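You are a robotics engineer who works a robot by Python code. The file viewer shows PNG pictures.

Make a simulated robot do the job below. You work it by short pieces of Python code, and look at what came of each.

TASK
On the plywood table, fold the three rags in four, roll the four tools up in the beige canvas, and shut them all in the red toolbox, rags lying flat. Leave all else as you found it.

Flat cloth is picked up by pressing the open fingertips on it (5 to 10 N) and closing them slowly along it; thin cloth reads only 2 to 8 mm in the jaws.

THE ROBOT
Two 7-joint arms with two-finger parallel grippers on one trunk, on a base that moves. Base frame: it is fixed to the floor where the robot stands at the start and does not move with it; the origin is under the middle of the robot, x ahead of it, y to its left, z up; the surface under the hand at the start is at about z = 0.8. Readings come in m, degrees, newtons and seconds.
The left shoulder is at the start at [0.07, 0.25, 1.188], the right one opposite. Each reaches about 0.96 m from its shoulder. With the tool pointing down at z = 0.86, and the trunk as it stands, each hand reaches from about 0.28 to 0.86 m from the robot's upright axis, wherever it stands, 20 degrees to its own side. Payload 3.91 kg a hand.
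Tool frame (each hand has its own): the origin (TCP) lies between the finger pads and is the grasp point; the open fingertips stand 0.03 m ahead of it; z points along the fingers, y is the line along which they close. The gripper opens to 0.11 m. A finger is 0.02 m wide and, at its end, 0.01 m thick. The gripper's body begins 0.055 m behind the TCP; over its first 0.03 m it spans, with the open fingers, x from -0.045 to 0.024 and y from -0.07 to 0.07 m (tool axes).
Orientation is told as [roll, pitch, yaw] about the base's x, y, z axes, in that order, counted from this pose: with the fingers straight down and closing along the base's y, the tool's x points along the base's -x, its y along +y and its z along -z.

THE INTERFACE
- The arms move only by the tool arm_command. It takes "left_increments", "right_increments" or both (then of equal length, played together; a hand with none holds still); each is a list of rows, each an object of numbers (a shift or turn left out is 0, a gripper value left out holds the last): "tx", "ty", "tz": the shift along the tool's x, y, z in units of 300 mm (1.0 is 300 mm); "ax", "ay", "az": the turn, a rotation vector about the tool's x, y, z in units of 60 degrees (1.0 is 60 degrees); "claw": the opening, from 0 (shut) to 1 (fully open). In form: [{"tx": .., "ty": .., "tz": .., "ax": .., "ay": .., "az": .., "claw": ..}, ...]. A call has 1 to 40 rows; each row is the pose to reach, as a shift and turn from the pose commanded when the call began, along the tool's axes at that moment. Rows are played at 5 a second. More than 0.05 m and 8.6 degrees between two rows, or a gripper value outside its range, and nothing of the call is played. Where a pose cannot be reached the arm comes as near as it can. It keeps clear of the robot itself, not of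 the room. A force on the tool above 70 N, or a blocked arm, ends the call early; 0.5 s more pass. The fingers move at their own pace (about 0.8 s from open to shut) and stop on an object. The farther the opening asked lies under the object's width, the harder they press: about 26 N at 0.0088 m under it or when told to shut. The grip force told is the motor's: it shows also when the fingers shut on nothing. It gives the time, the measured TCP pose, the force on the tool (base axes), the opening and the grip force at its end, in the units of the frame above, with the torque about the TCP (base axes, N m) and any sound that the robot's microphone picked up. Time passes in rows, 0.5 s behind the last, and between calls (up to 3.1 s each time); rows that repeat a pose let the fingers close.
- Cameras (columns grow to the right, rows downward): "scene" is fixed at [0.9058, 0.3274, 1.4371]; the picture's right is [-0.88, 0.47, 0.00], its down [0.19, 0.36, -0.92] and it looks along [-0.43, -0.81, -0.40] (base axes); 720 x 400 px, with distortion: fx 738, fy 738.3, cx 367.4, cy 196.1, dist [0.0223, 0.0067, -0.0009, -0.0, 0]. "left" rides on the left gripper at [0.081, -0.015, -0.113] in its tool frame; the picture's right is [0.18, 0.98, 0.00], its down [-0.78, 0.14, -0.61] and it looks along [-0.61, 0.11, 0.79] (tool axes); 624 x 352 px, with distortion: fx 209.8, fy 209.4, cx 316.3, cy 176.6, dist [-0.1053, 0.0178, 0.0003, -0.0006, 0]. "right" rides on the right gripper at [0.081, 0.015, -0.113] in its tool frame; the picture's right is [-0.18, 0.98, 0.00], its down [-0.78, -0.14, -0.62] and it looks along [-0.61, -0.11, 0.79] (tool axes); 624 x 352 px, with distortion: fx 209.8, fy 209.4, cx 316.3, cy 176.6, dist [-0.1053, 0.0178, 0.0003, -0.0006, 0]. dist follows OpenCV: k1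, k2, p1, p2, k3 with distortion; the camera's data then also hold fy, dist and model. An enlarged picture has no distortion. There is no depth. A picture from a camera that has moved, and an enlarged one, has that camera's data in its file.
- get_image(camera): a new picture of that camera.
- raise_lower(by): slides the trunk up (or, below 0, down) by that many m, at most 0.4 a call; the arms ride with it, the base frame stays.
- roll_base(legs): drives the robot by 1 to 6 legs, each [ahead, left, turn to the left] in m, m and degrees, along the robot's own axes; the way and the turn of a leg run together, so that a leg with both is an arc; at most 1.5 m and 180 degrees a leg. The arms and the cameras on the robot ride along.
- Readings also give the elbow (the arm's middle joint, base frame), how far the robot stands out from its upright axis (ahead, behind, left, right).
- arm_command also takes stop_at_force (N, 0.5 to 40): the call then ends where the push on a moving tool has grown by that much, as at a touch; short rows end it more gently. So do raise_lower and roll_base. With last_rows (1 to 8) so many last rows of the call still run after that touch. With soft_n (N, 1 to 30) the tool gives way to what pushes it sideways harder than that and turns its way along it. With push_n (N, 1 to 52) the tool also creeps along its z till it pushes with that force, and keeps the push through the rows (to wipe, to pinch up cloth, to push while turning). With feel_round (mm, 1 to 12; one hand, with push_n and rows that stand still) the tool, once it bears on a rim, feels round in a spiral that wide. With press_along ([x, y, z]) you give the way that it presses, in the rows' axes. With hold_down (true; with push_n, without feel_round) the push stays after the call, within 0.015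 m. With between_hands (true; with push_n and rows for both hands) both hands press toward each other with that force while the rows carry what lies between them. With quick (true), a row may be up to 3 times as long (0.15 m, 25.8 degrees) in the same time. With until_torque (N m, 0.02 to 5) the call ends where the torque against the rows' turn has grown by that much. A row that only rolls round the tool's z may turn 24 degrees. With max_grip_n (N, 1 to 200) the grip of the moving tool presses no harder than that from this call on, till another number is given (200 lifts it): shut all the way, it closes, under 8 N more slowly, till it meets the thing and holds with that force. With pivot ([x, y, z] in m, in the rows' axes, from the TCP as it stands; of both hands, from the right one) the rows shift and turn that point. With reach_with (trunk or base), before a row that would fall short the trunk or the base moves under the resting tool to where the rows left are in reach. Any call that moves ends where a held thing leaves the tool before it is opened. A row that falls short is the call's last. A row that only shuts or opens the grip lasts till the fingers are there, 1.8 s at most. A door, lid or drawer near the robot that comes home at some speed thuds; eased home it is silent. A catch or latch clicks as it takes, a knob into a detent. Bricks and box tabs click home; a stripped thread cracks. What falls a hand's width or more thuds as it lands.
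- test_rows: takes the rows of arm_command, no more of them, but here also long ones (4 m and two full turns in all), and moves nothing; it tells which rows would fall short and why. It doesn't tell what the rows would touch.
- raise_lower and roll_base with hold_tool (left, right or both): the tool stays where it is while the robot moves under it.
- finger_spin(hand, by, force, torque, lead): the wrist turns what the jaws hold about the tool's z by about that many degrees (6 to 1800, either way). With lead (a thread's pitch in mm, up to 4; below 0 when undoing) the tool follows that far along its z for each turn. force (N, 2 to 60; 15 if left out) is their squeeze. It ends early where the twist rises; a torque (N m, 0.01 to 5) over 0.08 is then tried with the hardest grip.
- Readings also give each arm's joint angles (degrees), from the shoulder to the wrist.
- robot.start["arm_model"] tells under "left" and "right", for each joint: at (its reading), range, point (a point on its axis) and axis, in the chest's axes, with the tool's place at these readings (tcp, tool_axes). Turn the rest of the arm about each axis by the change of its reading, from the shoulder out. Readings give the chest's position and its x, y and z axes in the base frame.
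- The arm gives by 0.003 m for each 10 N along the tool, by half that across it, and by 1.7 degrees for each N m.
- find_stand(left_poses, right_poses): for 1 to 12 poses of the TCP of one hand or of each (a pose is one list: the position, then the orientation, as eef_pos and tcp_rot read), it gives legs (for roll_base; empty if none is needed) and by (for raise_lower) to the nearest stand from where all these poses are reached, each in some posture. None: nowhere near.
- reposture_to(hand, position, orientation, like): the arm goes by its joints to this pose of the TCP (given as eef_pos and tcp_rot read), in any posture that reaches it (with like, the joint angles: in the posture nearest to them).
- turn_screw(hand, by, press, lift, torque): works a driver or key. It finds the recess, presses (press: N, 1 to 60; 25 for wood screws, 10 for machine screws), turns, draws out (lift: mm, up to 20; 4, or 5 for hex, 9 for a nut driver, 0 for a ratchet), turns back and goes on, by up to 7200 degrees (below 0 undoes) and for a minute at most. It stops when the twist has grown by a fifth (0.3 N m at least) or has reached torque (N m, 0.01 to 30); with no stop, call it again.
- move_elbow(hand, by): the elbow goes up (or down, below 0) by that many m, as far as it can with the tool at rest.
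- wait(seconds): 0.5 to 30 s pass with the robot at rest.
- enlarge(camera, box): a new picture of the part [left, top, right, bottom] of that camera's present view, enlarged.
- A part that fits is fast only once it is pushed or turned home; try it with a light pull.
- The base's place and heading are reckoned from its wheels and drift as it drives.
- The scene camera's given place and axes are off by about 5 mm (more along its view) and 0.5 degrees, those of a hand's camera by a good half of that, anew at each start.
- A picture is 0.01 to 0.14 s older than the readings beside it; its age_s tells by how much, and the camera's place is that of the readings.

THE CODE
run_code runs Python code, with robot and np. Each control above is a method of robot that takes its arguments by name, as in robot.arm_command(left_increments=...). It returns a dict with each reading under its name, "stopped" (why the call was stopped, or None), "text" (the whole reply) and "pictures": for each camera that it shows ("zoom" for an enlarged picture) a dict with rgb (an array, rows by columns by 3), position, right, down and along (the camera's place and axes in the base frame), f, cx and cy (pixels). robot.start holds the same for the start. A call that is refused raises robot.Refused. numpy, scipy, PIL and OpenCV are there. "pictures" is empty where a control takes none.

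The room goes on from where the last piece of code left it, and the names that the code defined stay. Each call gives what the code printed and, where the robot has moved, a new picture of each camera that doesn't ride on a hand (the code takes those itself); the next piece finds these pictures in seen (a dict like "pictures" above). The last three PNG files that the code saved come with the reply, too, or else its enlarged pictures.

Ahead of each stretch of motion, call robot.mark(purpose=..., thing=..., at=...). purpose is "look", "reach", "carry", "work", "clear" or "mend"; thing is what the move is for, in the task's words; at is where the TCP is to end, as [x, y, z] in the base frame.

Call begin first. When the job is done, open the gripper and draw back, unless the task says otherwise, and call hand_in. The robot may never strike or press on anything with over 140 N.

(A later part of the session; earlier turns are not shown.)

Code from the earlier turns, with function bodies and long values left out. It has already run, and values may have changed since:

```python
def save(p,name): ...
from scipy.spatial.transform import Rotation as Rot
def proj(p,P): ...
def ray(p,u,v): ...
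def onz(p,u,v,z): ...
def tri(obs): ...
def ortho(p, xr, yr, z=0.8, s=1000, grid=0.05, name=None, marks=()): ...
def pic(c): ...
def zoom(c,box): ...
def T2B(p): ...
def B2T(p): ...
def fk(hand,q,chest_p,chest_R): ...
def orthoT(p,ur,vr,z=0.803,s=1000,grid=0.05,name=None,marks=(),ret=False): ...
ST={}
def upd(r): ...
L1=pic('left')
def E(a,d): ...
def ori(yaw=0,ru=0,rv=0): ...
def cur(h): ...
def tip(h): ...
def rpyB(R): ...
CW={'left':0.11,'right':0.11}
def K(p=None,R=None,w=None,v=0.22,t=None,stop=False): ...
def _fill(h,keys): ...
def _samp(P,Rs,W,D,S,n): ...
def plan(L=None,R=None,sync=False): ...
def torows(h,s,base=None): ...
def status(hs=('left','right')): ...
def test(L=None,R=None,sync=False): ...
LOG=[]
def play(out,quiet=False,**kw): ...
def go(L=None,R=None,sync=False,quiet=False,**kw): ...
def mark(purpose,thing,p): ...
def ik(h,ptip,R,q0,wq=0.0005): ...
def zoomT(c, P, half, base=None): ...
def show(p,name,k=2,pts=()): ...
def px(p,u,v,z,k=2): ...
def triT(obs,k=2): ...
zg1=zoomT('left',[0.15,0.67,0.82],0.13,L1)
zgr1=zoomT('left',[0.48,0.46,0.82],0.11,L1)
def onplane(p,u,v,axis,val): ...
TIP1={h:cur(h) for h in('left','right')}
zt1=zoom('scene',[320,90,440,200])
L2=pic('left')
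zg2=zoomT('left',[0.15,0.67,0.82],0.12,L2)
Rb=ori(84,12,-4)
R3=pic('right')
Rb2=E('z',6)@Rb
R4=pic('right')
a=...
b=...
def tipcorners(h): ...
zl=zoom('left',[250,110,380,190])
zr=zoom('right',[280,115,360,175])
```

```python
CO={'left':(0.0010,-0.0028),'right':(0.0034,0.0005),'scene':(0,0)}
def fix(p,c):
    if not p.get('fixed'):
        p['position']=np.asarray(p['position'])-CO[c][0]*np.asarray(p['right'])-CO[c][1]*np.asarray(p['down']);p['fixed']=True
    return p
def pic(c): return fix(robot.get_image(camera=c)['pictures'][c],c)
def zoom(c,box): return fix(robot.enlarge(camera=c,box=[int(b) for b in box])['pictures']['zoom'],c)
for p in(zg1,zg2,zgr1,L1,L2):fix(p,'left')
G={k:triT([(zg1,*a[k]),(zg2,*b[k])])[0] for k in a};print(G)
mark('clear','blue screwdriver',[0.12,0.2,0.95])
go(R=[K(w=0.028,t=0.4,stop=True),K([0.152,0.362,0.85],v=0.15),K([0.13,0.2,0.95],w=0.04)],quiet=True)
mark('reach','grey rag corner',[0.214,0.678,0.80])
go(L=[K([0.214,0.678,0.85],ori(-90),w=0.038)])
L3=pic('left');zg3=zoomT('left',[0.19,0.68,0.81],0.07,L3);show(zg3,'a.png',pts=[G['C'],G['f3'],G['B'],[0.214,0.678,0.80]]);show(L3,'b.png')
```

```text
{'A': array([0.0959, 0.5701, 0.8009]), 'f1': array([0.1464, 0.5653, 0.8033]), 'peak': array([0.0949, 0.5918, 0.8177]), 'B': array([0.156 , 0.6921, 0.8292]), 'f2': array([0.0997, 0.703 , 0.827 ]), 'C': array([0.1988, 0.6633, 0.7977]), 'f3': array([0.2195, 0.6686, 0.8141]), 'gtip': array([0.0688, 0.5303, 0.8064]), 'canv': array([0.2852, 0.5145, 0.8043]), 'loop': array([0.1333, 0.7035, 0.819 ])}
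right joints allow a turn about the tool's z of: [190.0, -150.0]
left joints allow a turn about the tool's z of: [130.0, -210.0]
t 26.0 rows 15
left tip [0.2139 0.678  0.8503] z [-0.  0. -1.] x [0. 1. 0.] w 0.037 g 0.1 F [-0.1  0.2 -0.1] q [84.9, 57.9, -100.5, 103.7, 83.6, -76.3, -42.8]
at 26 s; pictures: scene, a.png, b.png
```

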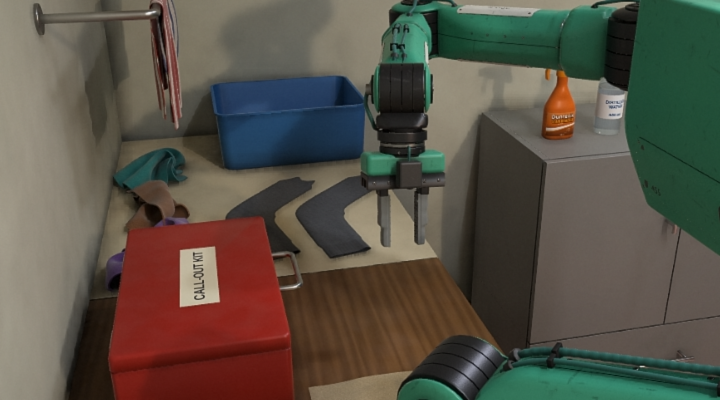

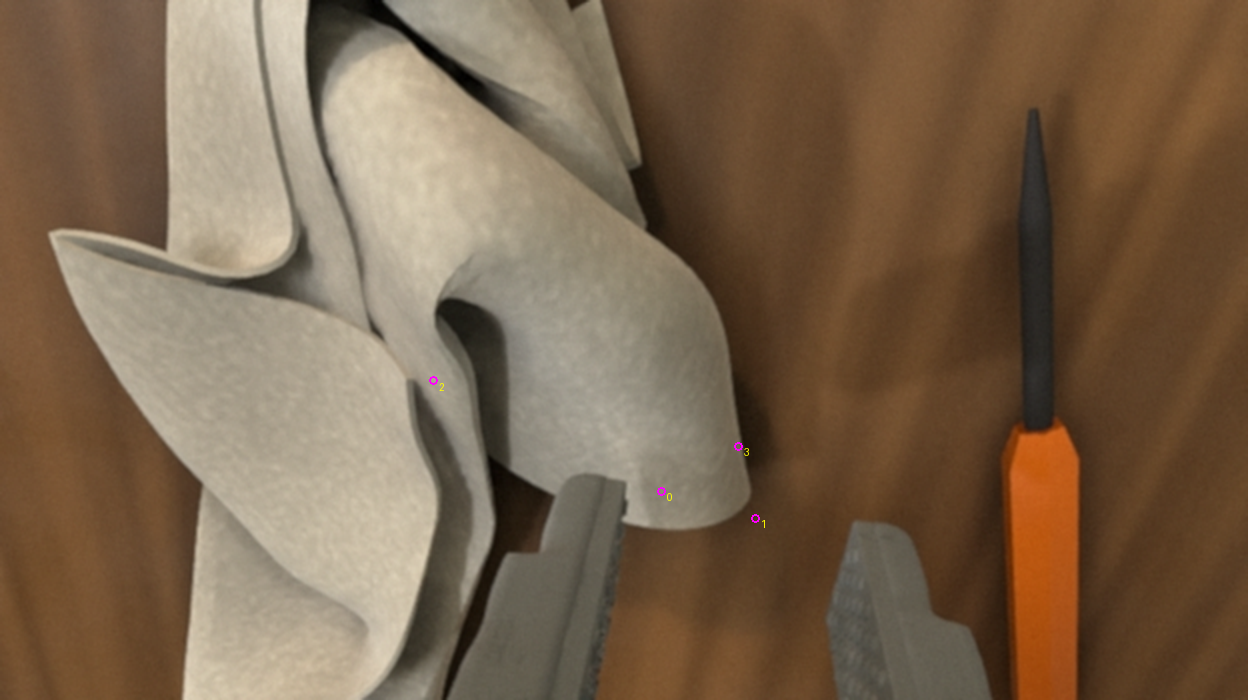

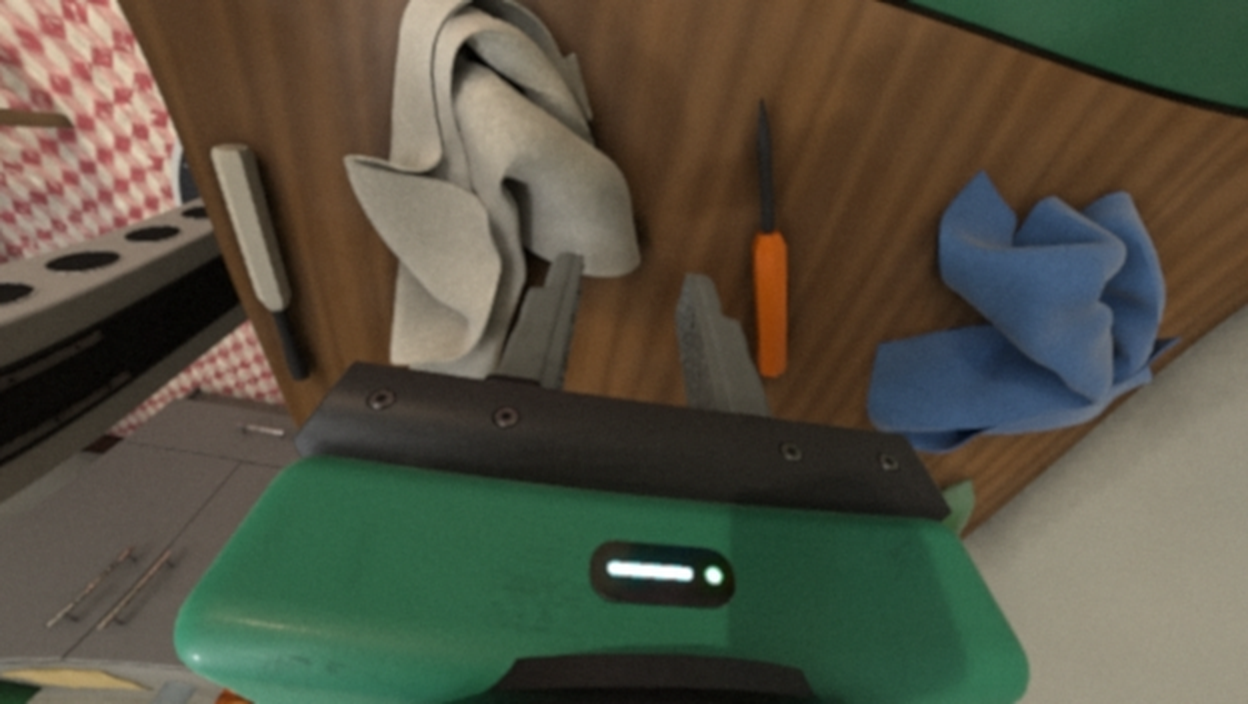

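```python
print('B',triT([(zg1,668,425),(zg2,679,475),(zg3,411,380)]),triT([(zg2,679,475),(zg3,411,380)]))
print('f2',triT([(zg1,797,264),(zg2,753,315),(zg3,52,233)]))
print('otip',triT([(zg1,583,658),(zg2,738,670),(zg3,1034,108)]))
zg3b=zoomT('left',[0.155,0.68,0.828],0.03,L3);show(zg3b,'a.png')
zR=zoomT('right',[0.15,0.67,0.82],0.1);show(zR,'b.png')
def epi(p,u,v,q,zs,k=2):
    return [px(p,u,v,z,k) for z in zs]
show(zg2,'c.png',pts=epi(zg3,438,500,zg2,[0.82,0.825,0.83,0.835,0.84])+epi(zg3,494,525,zg2,[0.81,0.815,0.82,0.825,0.83])+epi(zg3,437,315,zg2,[0.81,0.815,0.82,0.825,0.83]))
```

```text
B (array([0.1546, 0.6917, 0.831 ]), [[2.2, -2.9], [0.6, 0.7], [5.5, 2.3]]) (array([0.1534, 0.6917, 0.8316]), [[1.1, -0.6], [1.4, 2.2]])
f2 (array([0.0983, 0.7035, 0.8287]), [[4.1, -3.2], [2.1, -0.3], [11.5, 7.2]])
otip (array([0.256 , 0.7476, 0.802 ]), [[0.0, -1.4], [2.4, -0.5], [4.4, 6.7]])
at 26 s; pictures: a.png, b.png, c.png
```

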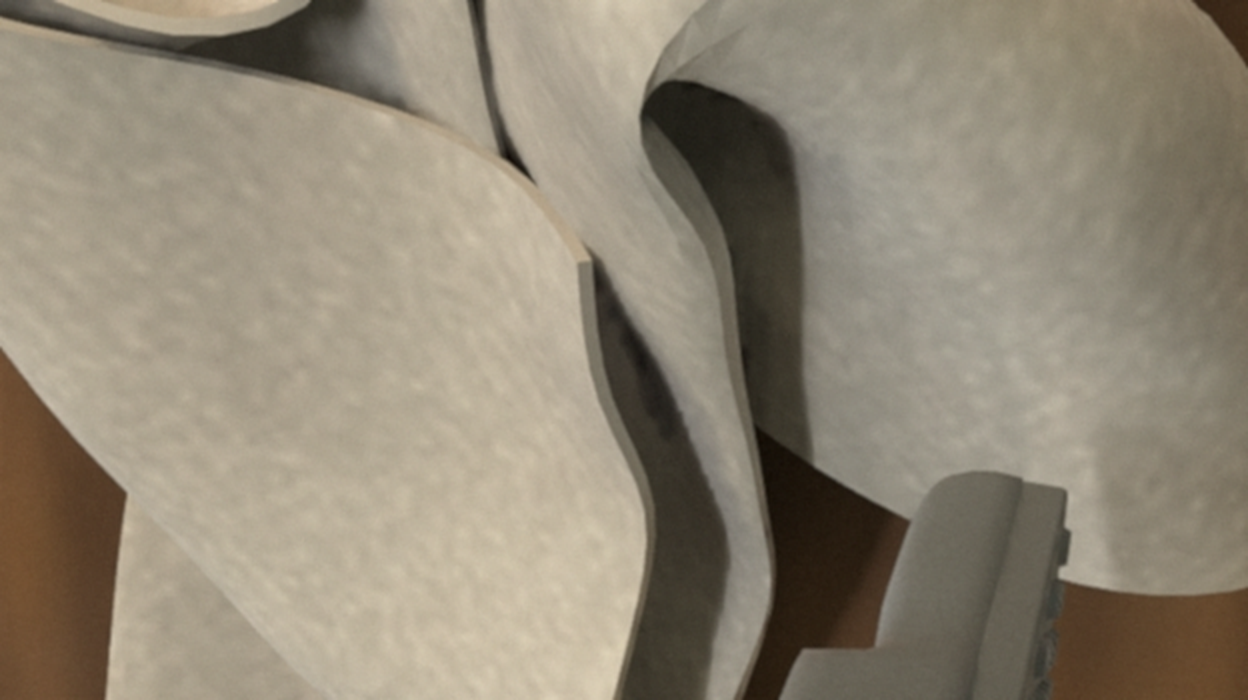

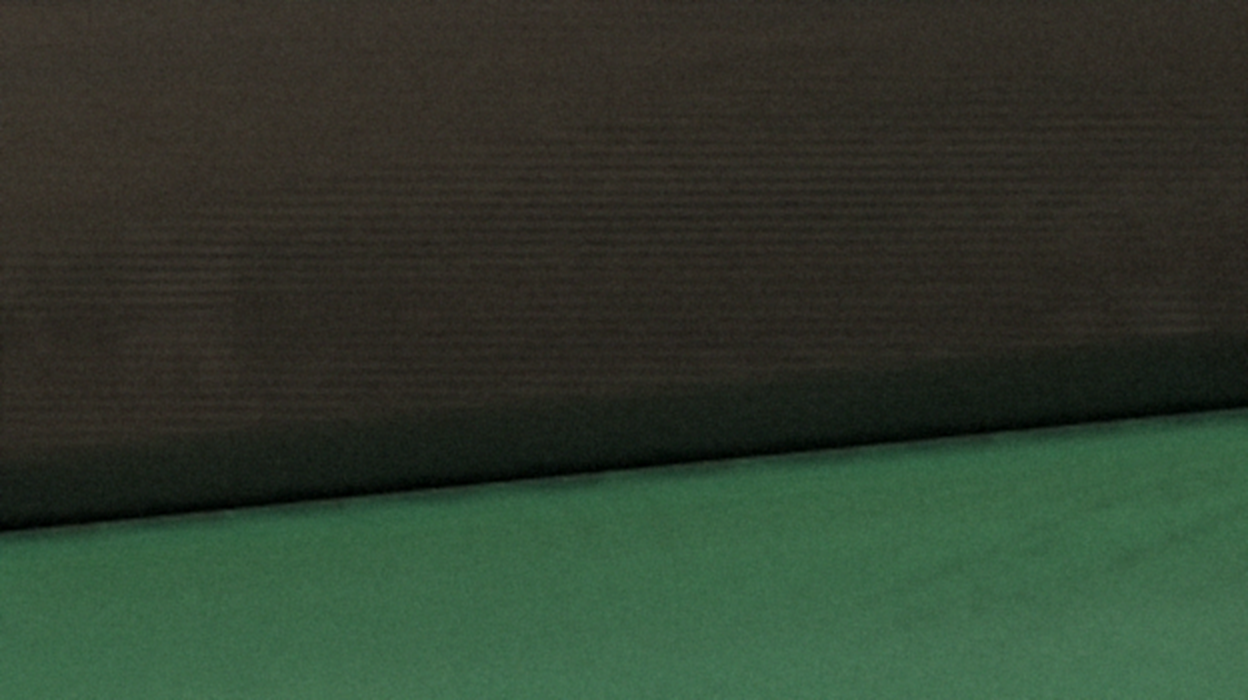

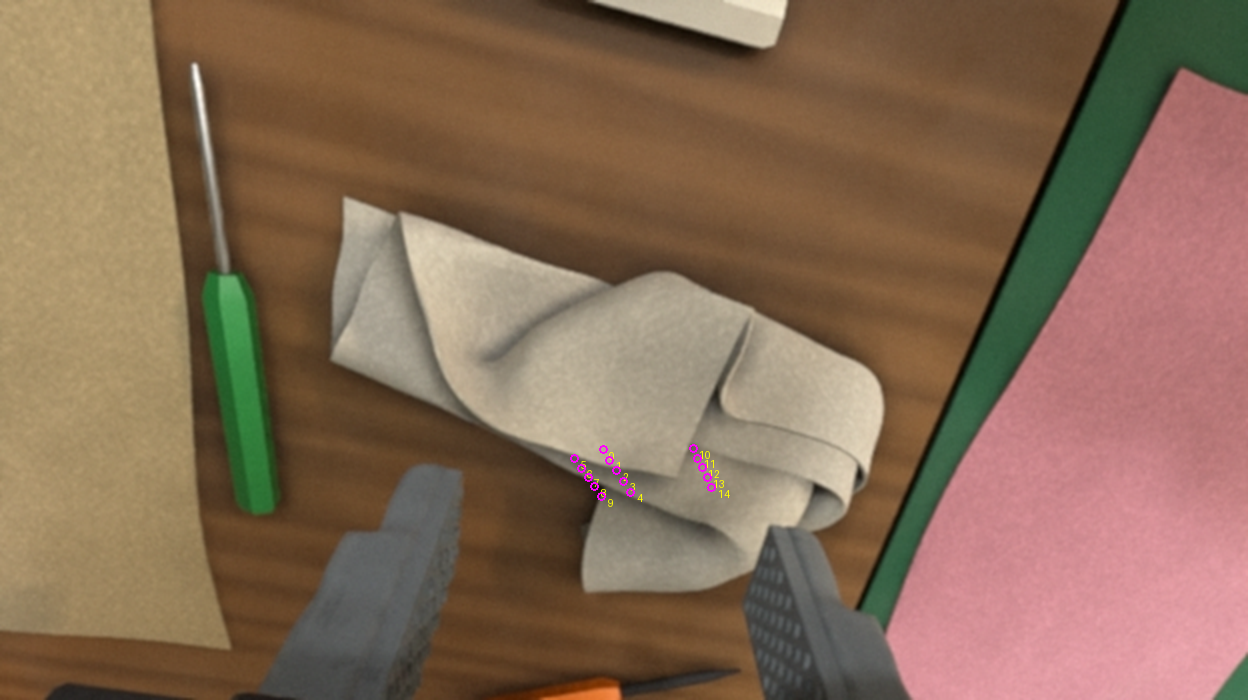

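```python
go(L=[K([0.211,0.680,0.812],v=0.12)],quiet=True)
go(L=[K([0.211,0.680,0.794],t=1.0)],stop_at_force=3)
mark('work','grey rag corner',[0.211,0.68,0.80])
go(L=[K(w=0.0,t=1.4),K(t=0.4)],push_n=6)
z=zoom('left',[260,110,370,190]);show(z,'a.png')
```

```text
left joints allow a turn about the tool's z of: [130.0, -210.0]
STOPPED: stopped in row 5 (left hand): the force on the tool changed by as much as was asked; the commanded pose now lies on the row's line, as far along as the tool got
left joints allow a turn about the tool's z of: [130.0, -210.0] | stopped in row 5 (left hand): the force on the tool changed by as much as was asked; the commanded pose now lies on the row's line, as far along as the tool got
t 28.5 rows 5
left tip [0.2116 0.6797 0.8016] z [-0. -0. -1.] x [-0.  1.  0.] w 0.037 g 0.1 F [0.  0.2 1.1] q [80.0, 56.8, -101.3, 101.4, 80.3, -72.0, -42.8]
left joints allow a turn about the tool's z of: [130.0, -210.0]
t 40.3 rows 9
left tip [0.2115 0.6799 0.8016] z [ 0. -0. -1.] x [-0.  1. -0.] w 0.007 g 3.2 F [-0.8 -0.2  6.5] q [79.6, 57.1, -100.8, 101.5, 80.0, -71.7, -43.0]
at 40 s; pictures: scene, a.png
```

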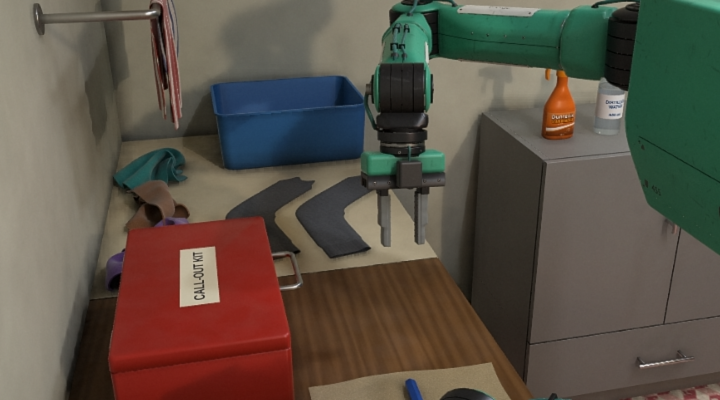

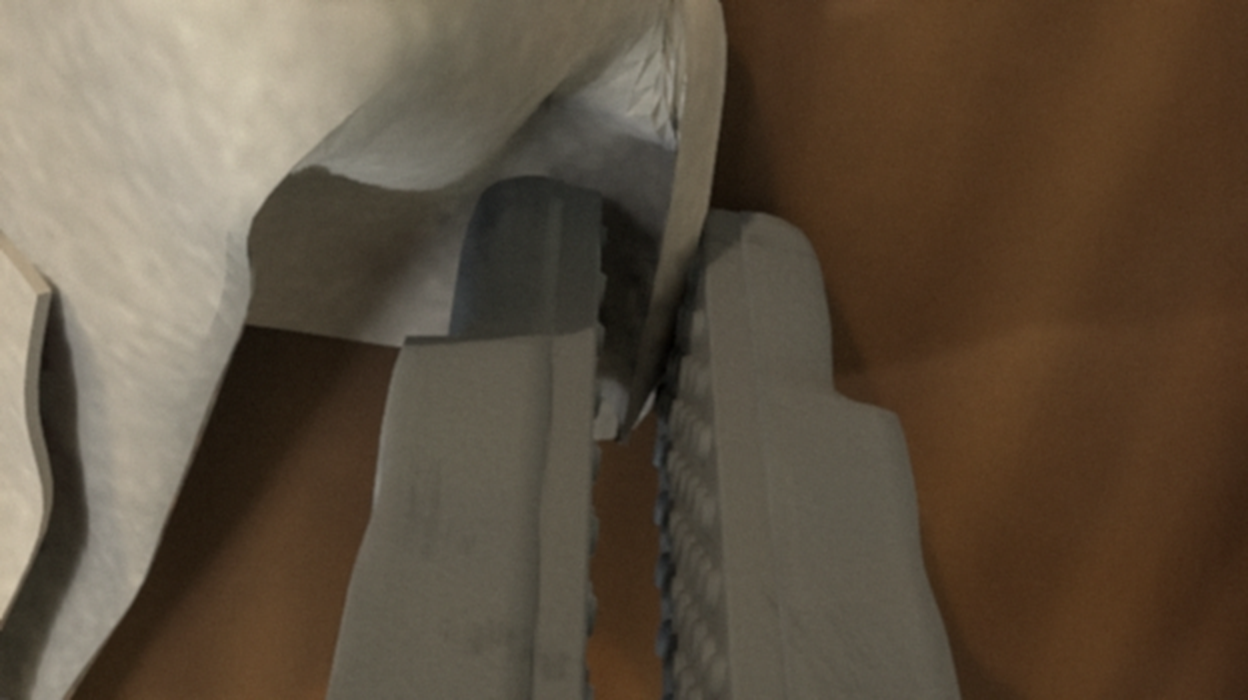

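```python
print(LOG[-1])
r=robot.get_image(camera='left');print(r['text'])
```

```text
time: 40.3
left_eef_pos: [0.6283, -0.0472, 0.8316]
left_tcp_rot: [0.2, -0.2, -105.2]
left_contact_force: [-0.8, 0.0, 6.5]
left_mean force: [-0.54, 0.32, 5.93]
left_wrist_torque: [-0.01, 0.03, 0.0]
left_width: 0.007
left_finger_force: 3.2
left_joint angles: [79.6, 57.1, -100.8, 101.5, 80.0, -71.7, -43.0]
left_elbow: [0.4429, 0.256, 1.1409]
right_eef_pos: [0.4205, -0.4953, 0.9785]
right_tcp_rot: [-2.8, -12.4, 74.7]
right_contact_force: [-0.1, -0.1, -0.1]
right_mean force: [-0.08, -0.11, -0.02]
right_wrist_torque: [0.01, 0.0, 0.01]
right_width: 0.039
right_finger_force: 0.0
right_joint angles: [87.4, 50.1, -90.5, 123.4, 88.0, -76.1, -16.7]
right_elbow: [0.1829, -0.833, 1.1741]
left joints allow a turn about the tool's z of: [130.0, -210.0]
trunk travel left (down, up): [-0.622, 0.318]
robot x, y, heading: [-0.0005, -0.2187, -15.7]
stands out: [0.62, 0.29, 0.65, 0.61]
chest position: [0.0039, -0.2186, 1.1862]
chest axes: [[0.963, -0.2694, -0.0031], [0.2694, 0.963, 0.0], [0.0029, -0.0008, 1.0]]
taken
at 40 s; pictures: none, as the robot has not moved
```

```python
mark('carry','grey rag',[0.17,0.3,1.12])
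go(L=[K([0.21,0.68,0.808],w=0.0,t=0.6),K([0.2,0.675,0.90],v=0.15)])
show(pic('left'),'a.png')
```

```text
left joints allow a turn about the tool's z of: [130.0, -210.0]
t 42.2 rows 7
left tip [0.2002 0.6742 0.898 ] z [ 0. -0. -1.] x [ 0.  1. -0.] w 0.0025 g 24.4 F [-0.1  0.2 -0.1] q [87.9, 60.3, -97.4, 108.3, 85.9, -81.2, -41.2]
at 42 s; pictures: scene, a.png
```

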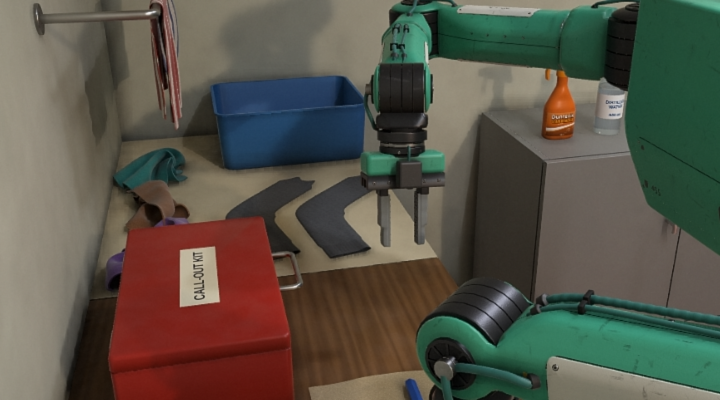

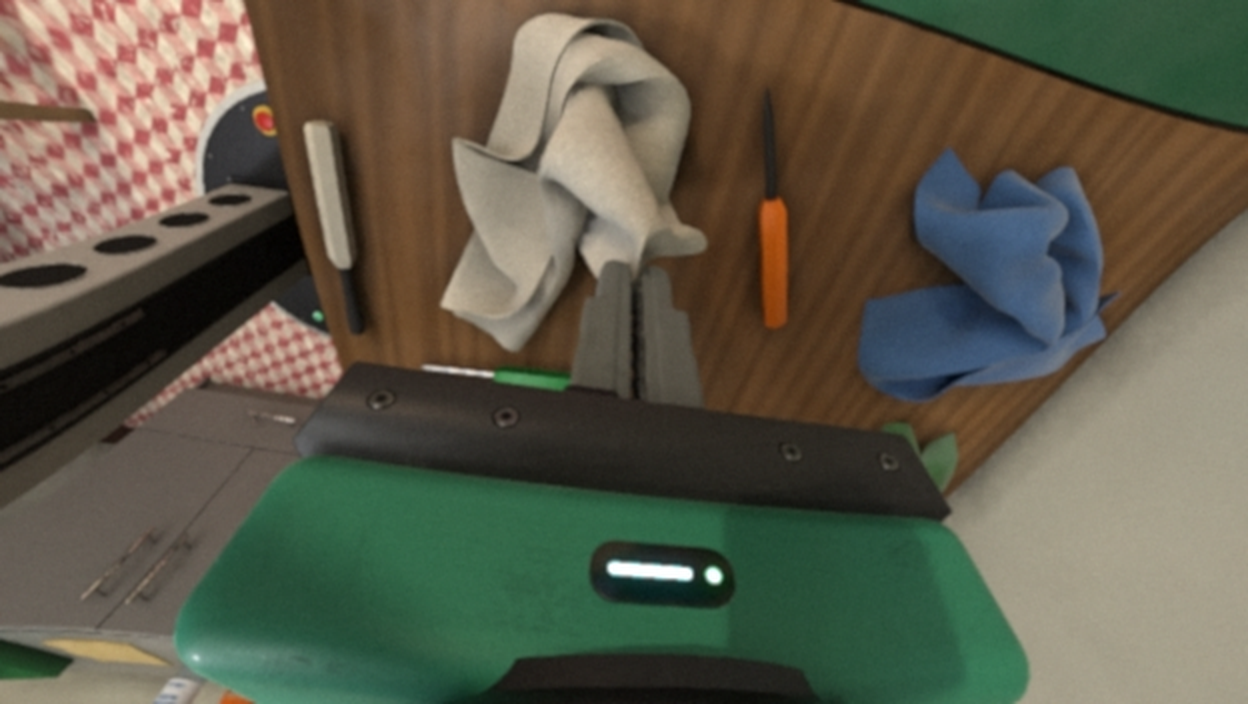

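```python
def torows(h,s,base=None):
    p0,R0_=base or cur(h);rows=[];last=CW[h]
    for i,(a,Rn,w) in enumerate(s):
        t=R0_.T@(a-0.03*Rn[:,2]-p0)/0.3;r=np.degrees(Rot.from_matrix(R0_.T@Rn).as_rotvec())/60
        w=round(float(np.clip(w,0,0.11)),4)
        if w<0.012: w=0.0 if w<0.0075 or last<0.012 else 0.012
        if abs(w-last)>=0.0035 or (w==0.0): last=w
        rows.append(dict(tx=float(t[0]),ty=float(t[1]),tz=float(t[2]),ax=float(r[0]),ay=float(r[1]),az=float(r[2]),claw=float(last/0.11)))
    return rows
def play(out,quiet=False,**kw):
    n=len(next(iter(out.values())));m=int(np.ceil(n/40));cuts=np.linspace(0,n,m+1).round().astype(int)
    for a,b in zip(cuts[:-1],cuts[1:]):
        rows={h+'_increments':torows(h,s[a:b]) for h,s in out.items()}
        r=upd(robot.arm_command(**rows,**kw));LOG.append(r['text'])
        for h in out:CW[h]=rows[h+'_increments'][-1]['claw']*0.11
        if r['stopped']: print('STOPPED:',r['stopped'][:150]);break
    extra=[l for l in r['text'].split('\n') if not l.startswith(('left_','right_','time','trunk travel','robot x','stands out','chest ','left joints allow','right joints allow','stopped in'))]
    if extra:print(' | '.join(extra))
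    if not quiet: print('t',ST['time'],'rows',n);status(list(out))
    return r
CW['left']=0.0
Lk=[K([0.18,0.66,1.06]),K([0.16,0.58,1.19],ori(-90,-5)),K([0.15,0.30,1.21],ori(-90,-8),v=0.17)]
Rk=[K([0.13,0.08,0.98],ori(90,70),w=0.05)]
test(L=Lk,R=Rk)
print(ik('left',[0.15,0.30,1.21],ori(-90,-8),ST['left_joint angles']))
print(ik('right',[0.13,0.08,0.98],ori(90,70),ST['right_joint angles']))
print(ik('right',[0.15,0.29,0.97],ori(90,75),ST['right_joint angles']))
```

```text
20 rows: every row is in reach
(array([113.4,  15. , -82.5,  92.5, 114.8, -94. ,  -7.9]), np.float64(0.0), array([0.081, 0.685, 1.344]))
(array([ 62. ,  78.1, -78.2, 107.3, 154.4, -58.3, -93.5]), np.float64(0.0), array([-0.193, -0.286,  1.144]))
(array([ 43.4,  51.1, -56.4, 112.7, 124.4, -43.3, -65.1]), np.float64(0.0), array([-0.094, -0.2  ,  1.003]))
at 42 s; pictures: scene
```

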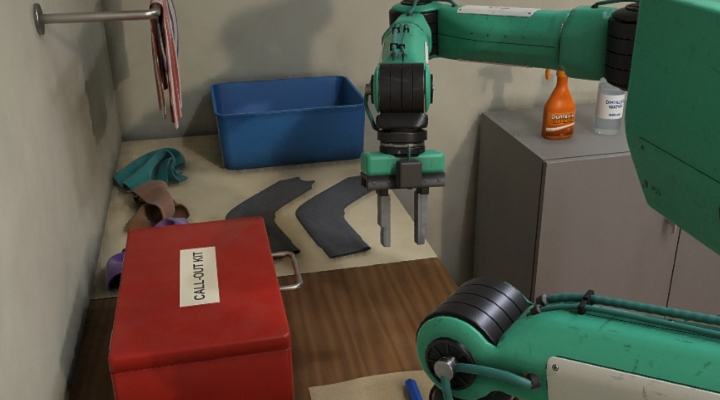

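```python
Lk=[K([0.18,0.66,1.06]),K([0.16,0.58,1.19],ori(-90,-5)),K([0.15,0.32,1.21],ori(-90,-8),v=0.17),K(t=0.8)]
Rk=[K([0.13,0.10,0.98],ori(90,68),w=0.05)]
mark('carry','grey rag',[0.15,0.32,1.21])
go(L=Lk,R=Rk)
def look3(P,half,names=('a.png','b.png','c.png'),pts=()):
    out=[]
    for c,n in zip(('scene','right','left'),names):
        try: z=zoomT(c,P,half)
        except Exception as e: print(c,e);z=pic(c)
        show(z,n,pts=pts);out.append(z)
    return out
hs,hr,hl=look3([0.15,0.32,1.02],0.2)
```

```text
t 48.0 rows 23
left tip [0.1499 0.3199 1.2091] z [-0.   -0.13 -0.99] x [-0.    0.99 -0.13] w 0.0025 g 24.5 F [ 0.1  0.2 -0.1] q [113.6, 18.3, -82.3, 95.4, 115.3, -94.5, -8.2]
right tip [0.1298 0.1    0.9798] z [ 0.    0.93 -0.37] x [-0.   -0.37 -0.93] w 0.048 g 0.1 F [-0.1  0.2 -0.1] q [60.8, 77.1, -75.6, 110.8, 149.6, -54.8, -88.1]
at 50 s; pictures: scene, a.png, b.png, c.png
```

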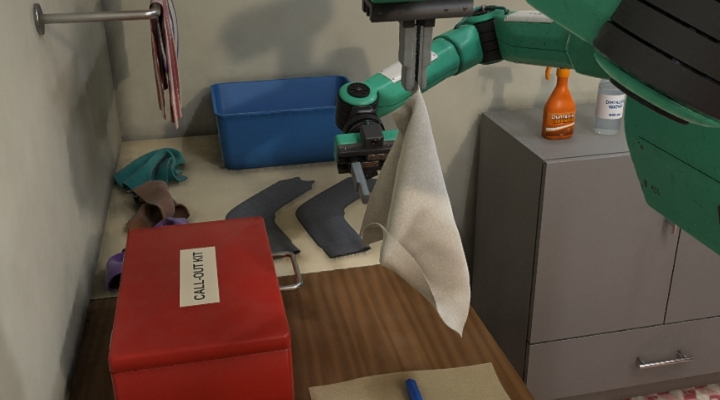

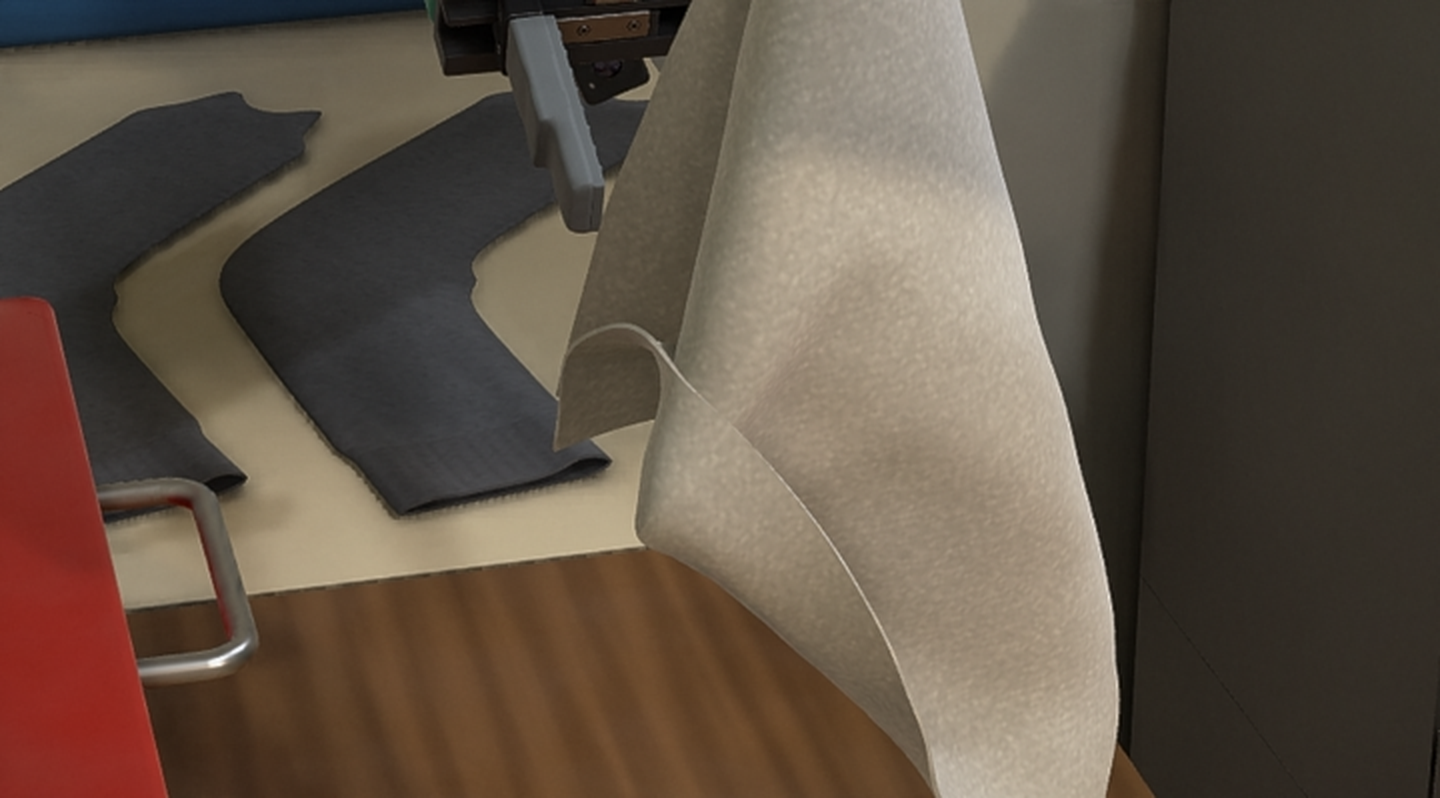

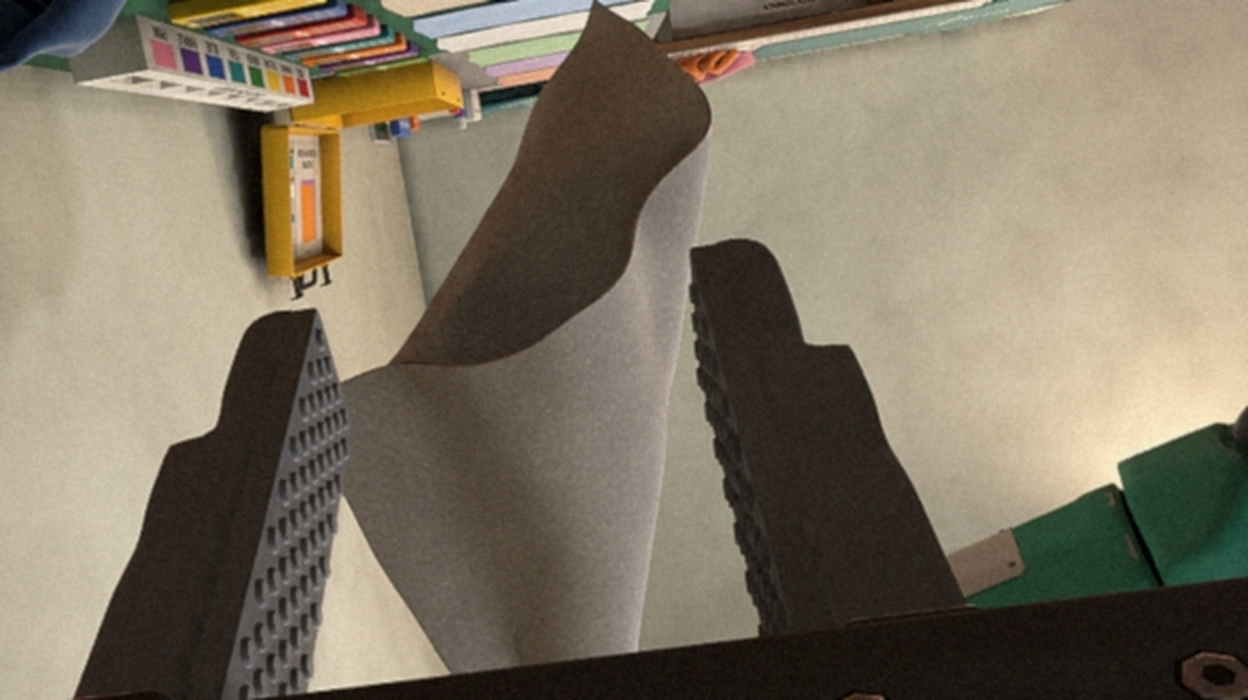

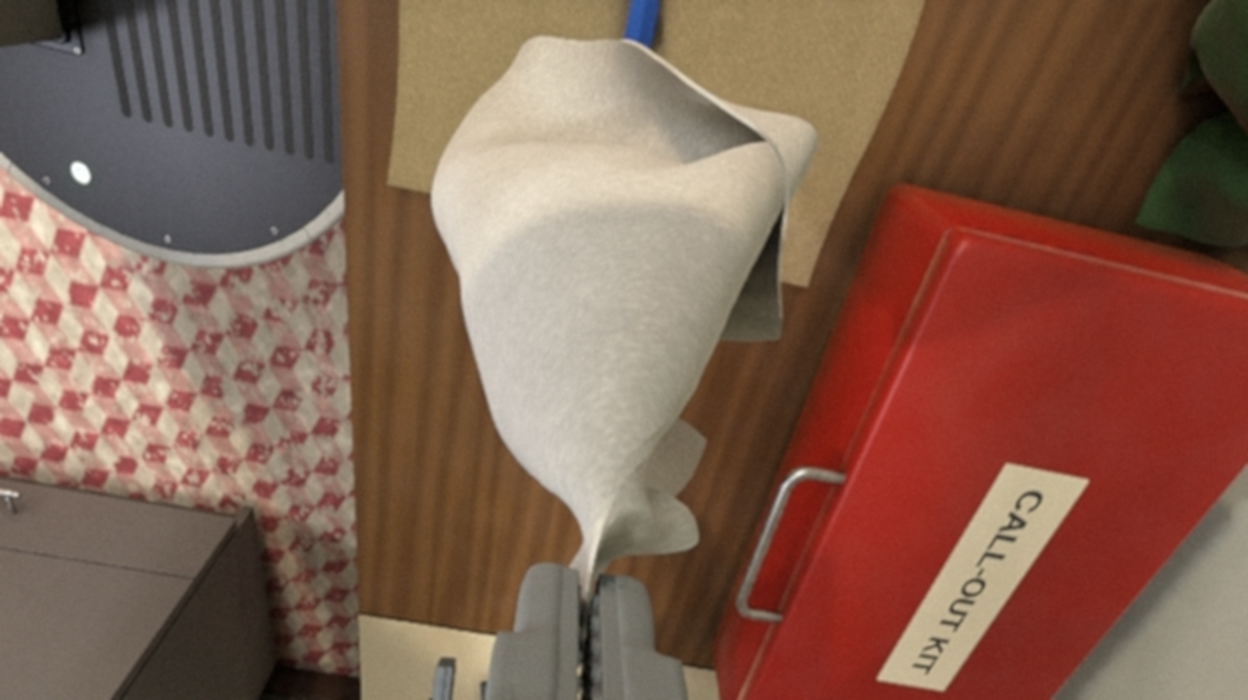

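```python
hs=zoom('scene',[330,70,510,350]);show(hs,'a.png');print(hs['rgb'].shape)
hs2=zoom('scene',[345,195,435,275]);show(hs2,'b.png')
hl=zoom('left',[300,30,380,150]);show(hl,'c.png');print(ST['time'])
```

```text
(399, 720, 3)
48.0
at 50 s; pictures: a.png, b.png, c.png
```

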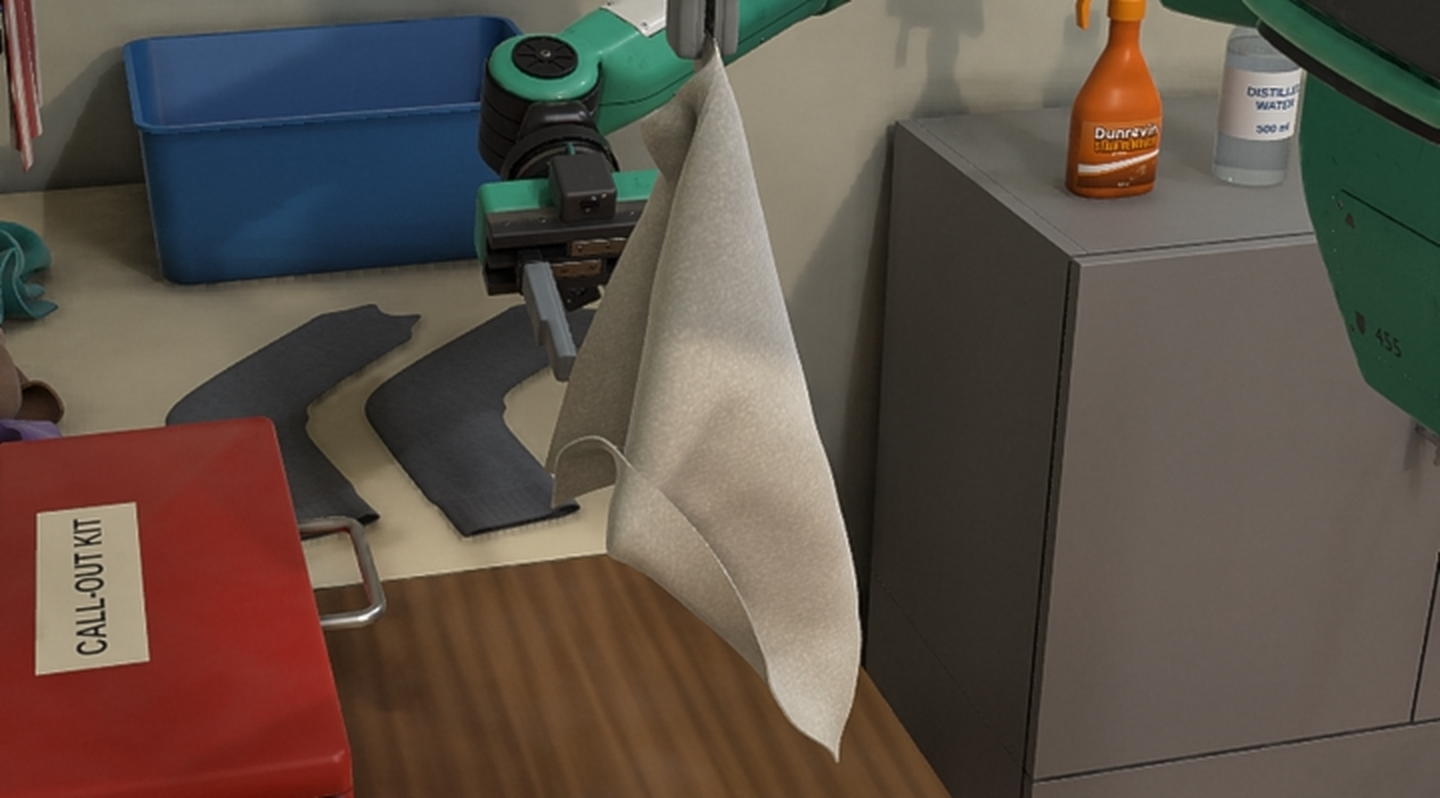

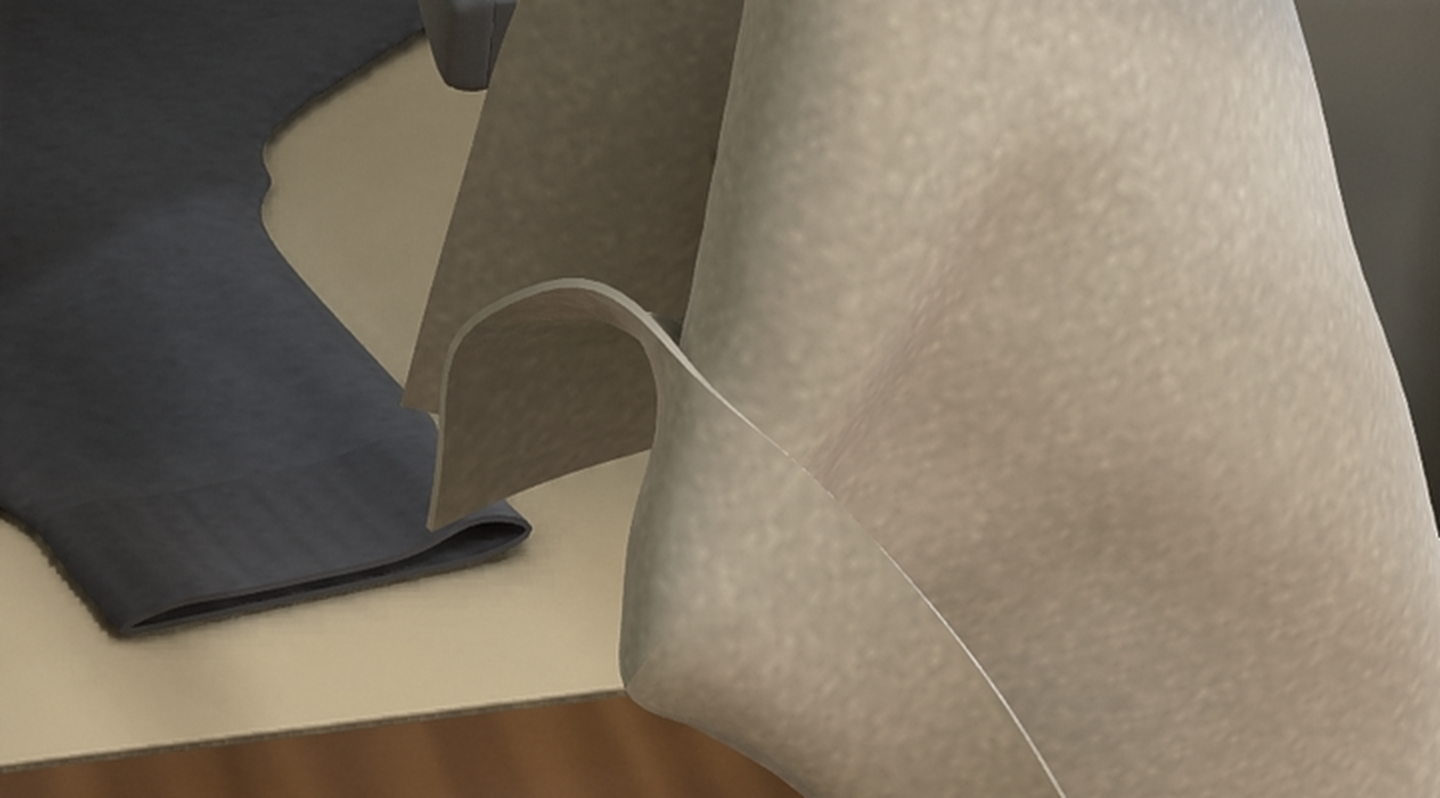

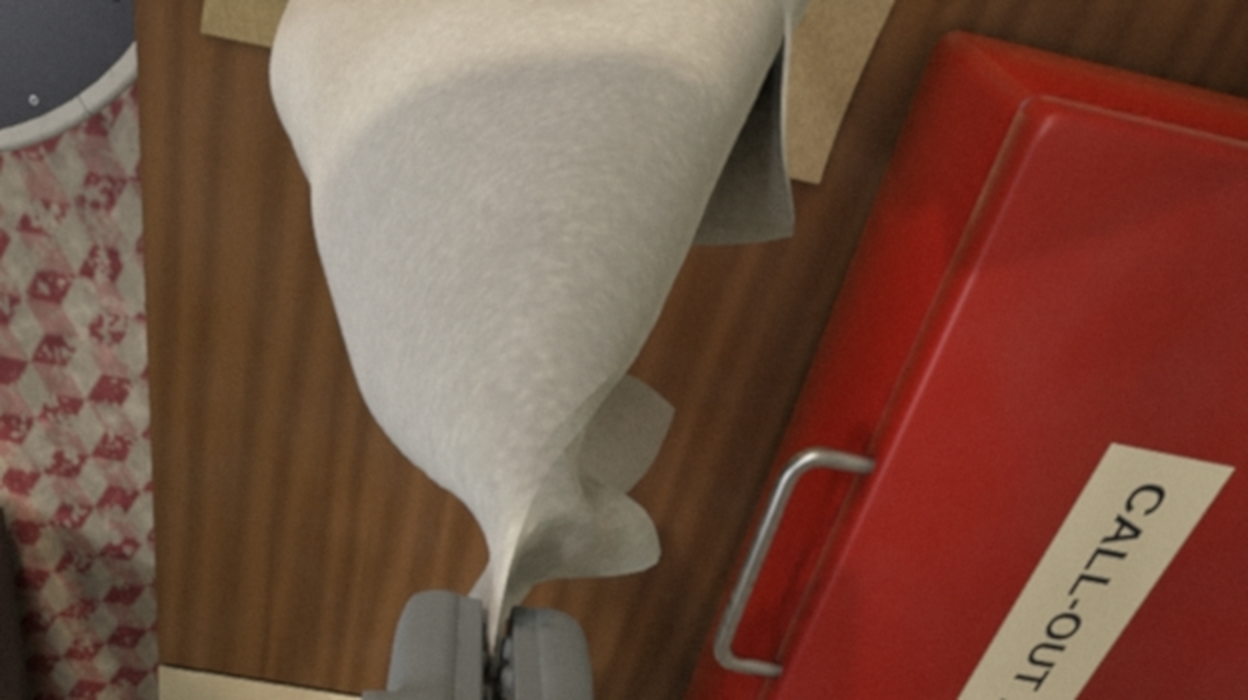

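```python
def tipbox(h,pose=None,w=None):
    p,R=pose or cur(h);w=(ST[h+'_width'] if w is None else w)/2
    return [p+R@np.array([sx*0.01,sy*w,0.03]) for sx,sy in((1,-1),(1,1),(-1,-1),(-1,1))]
c1=zoom('scene',[385,65,445,105]);show(c1,'a.png',pts=tipbox('left'))
c2=zoom('scene',[340,170,400,210]);show(c2,'b.png',pts=tipbox('right'))
show(zt1,'c.png',pts=tipbox('left',TIP1['left'],0.11)+tipbox('right',TIP1['right'],0.11))
print(triT([(hs2,402,405),(hl,675,410)]),triT([(hs2,430,528),(hl,794,234)]))
```

```text
(array([0.2051, 0.2794, 1.0068]), [[-12.8, -5.1], [-4.5, -3.9]]) (array([0.2162, 0.3368, 1.0205]), [[-22.3, -8.7], [-8.4, -7.7]])
at 50 s; pictures: a.png, b.png, c.png
```

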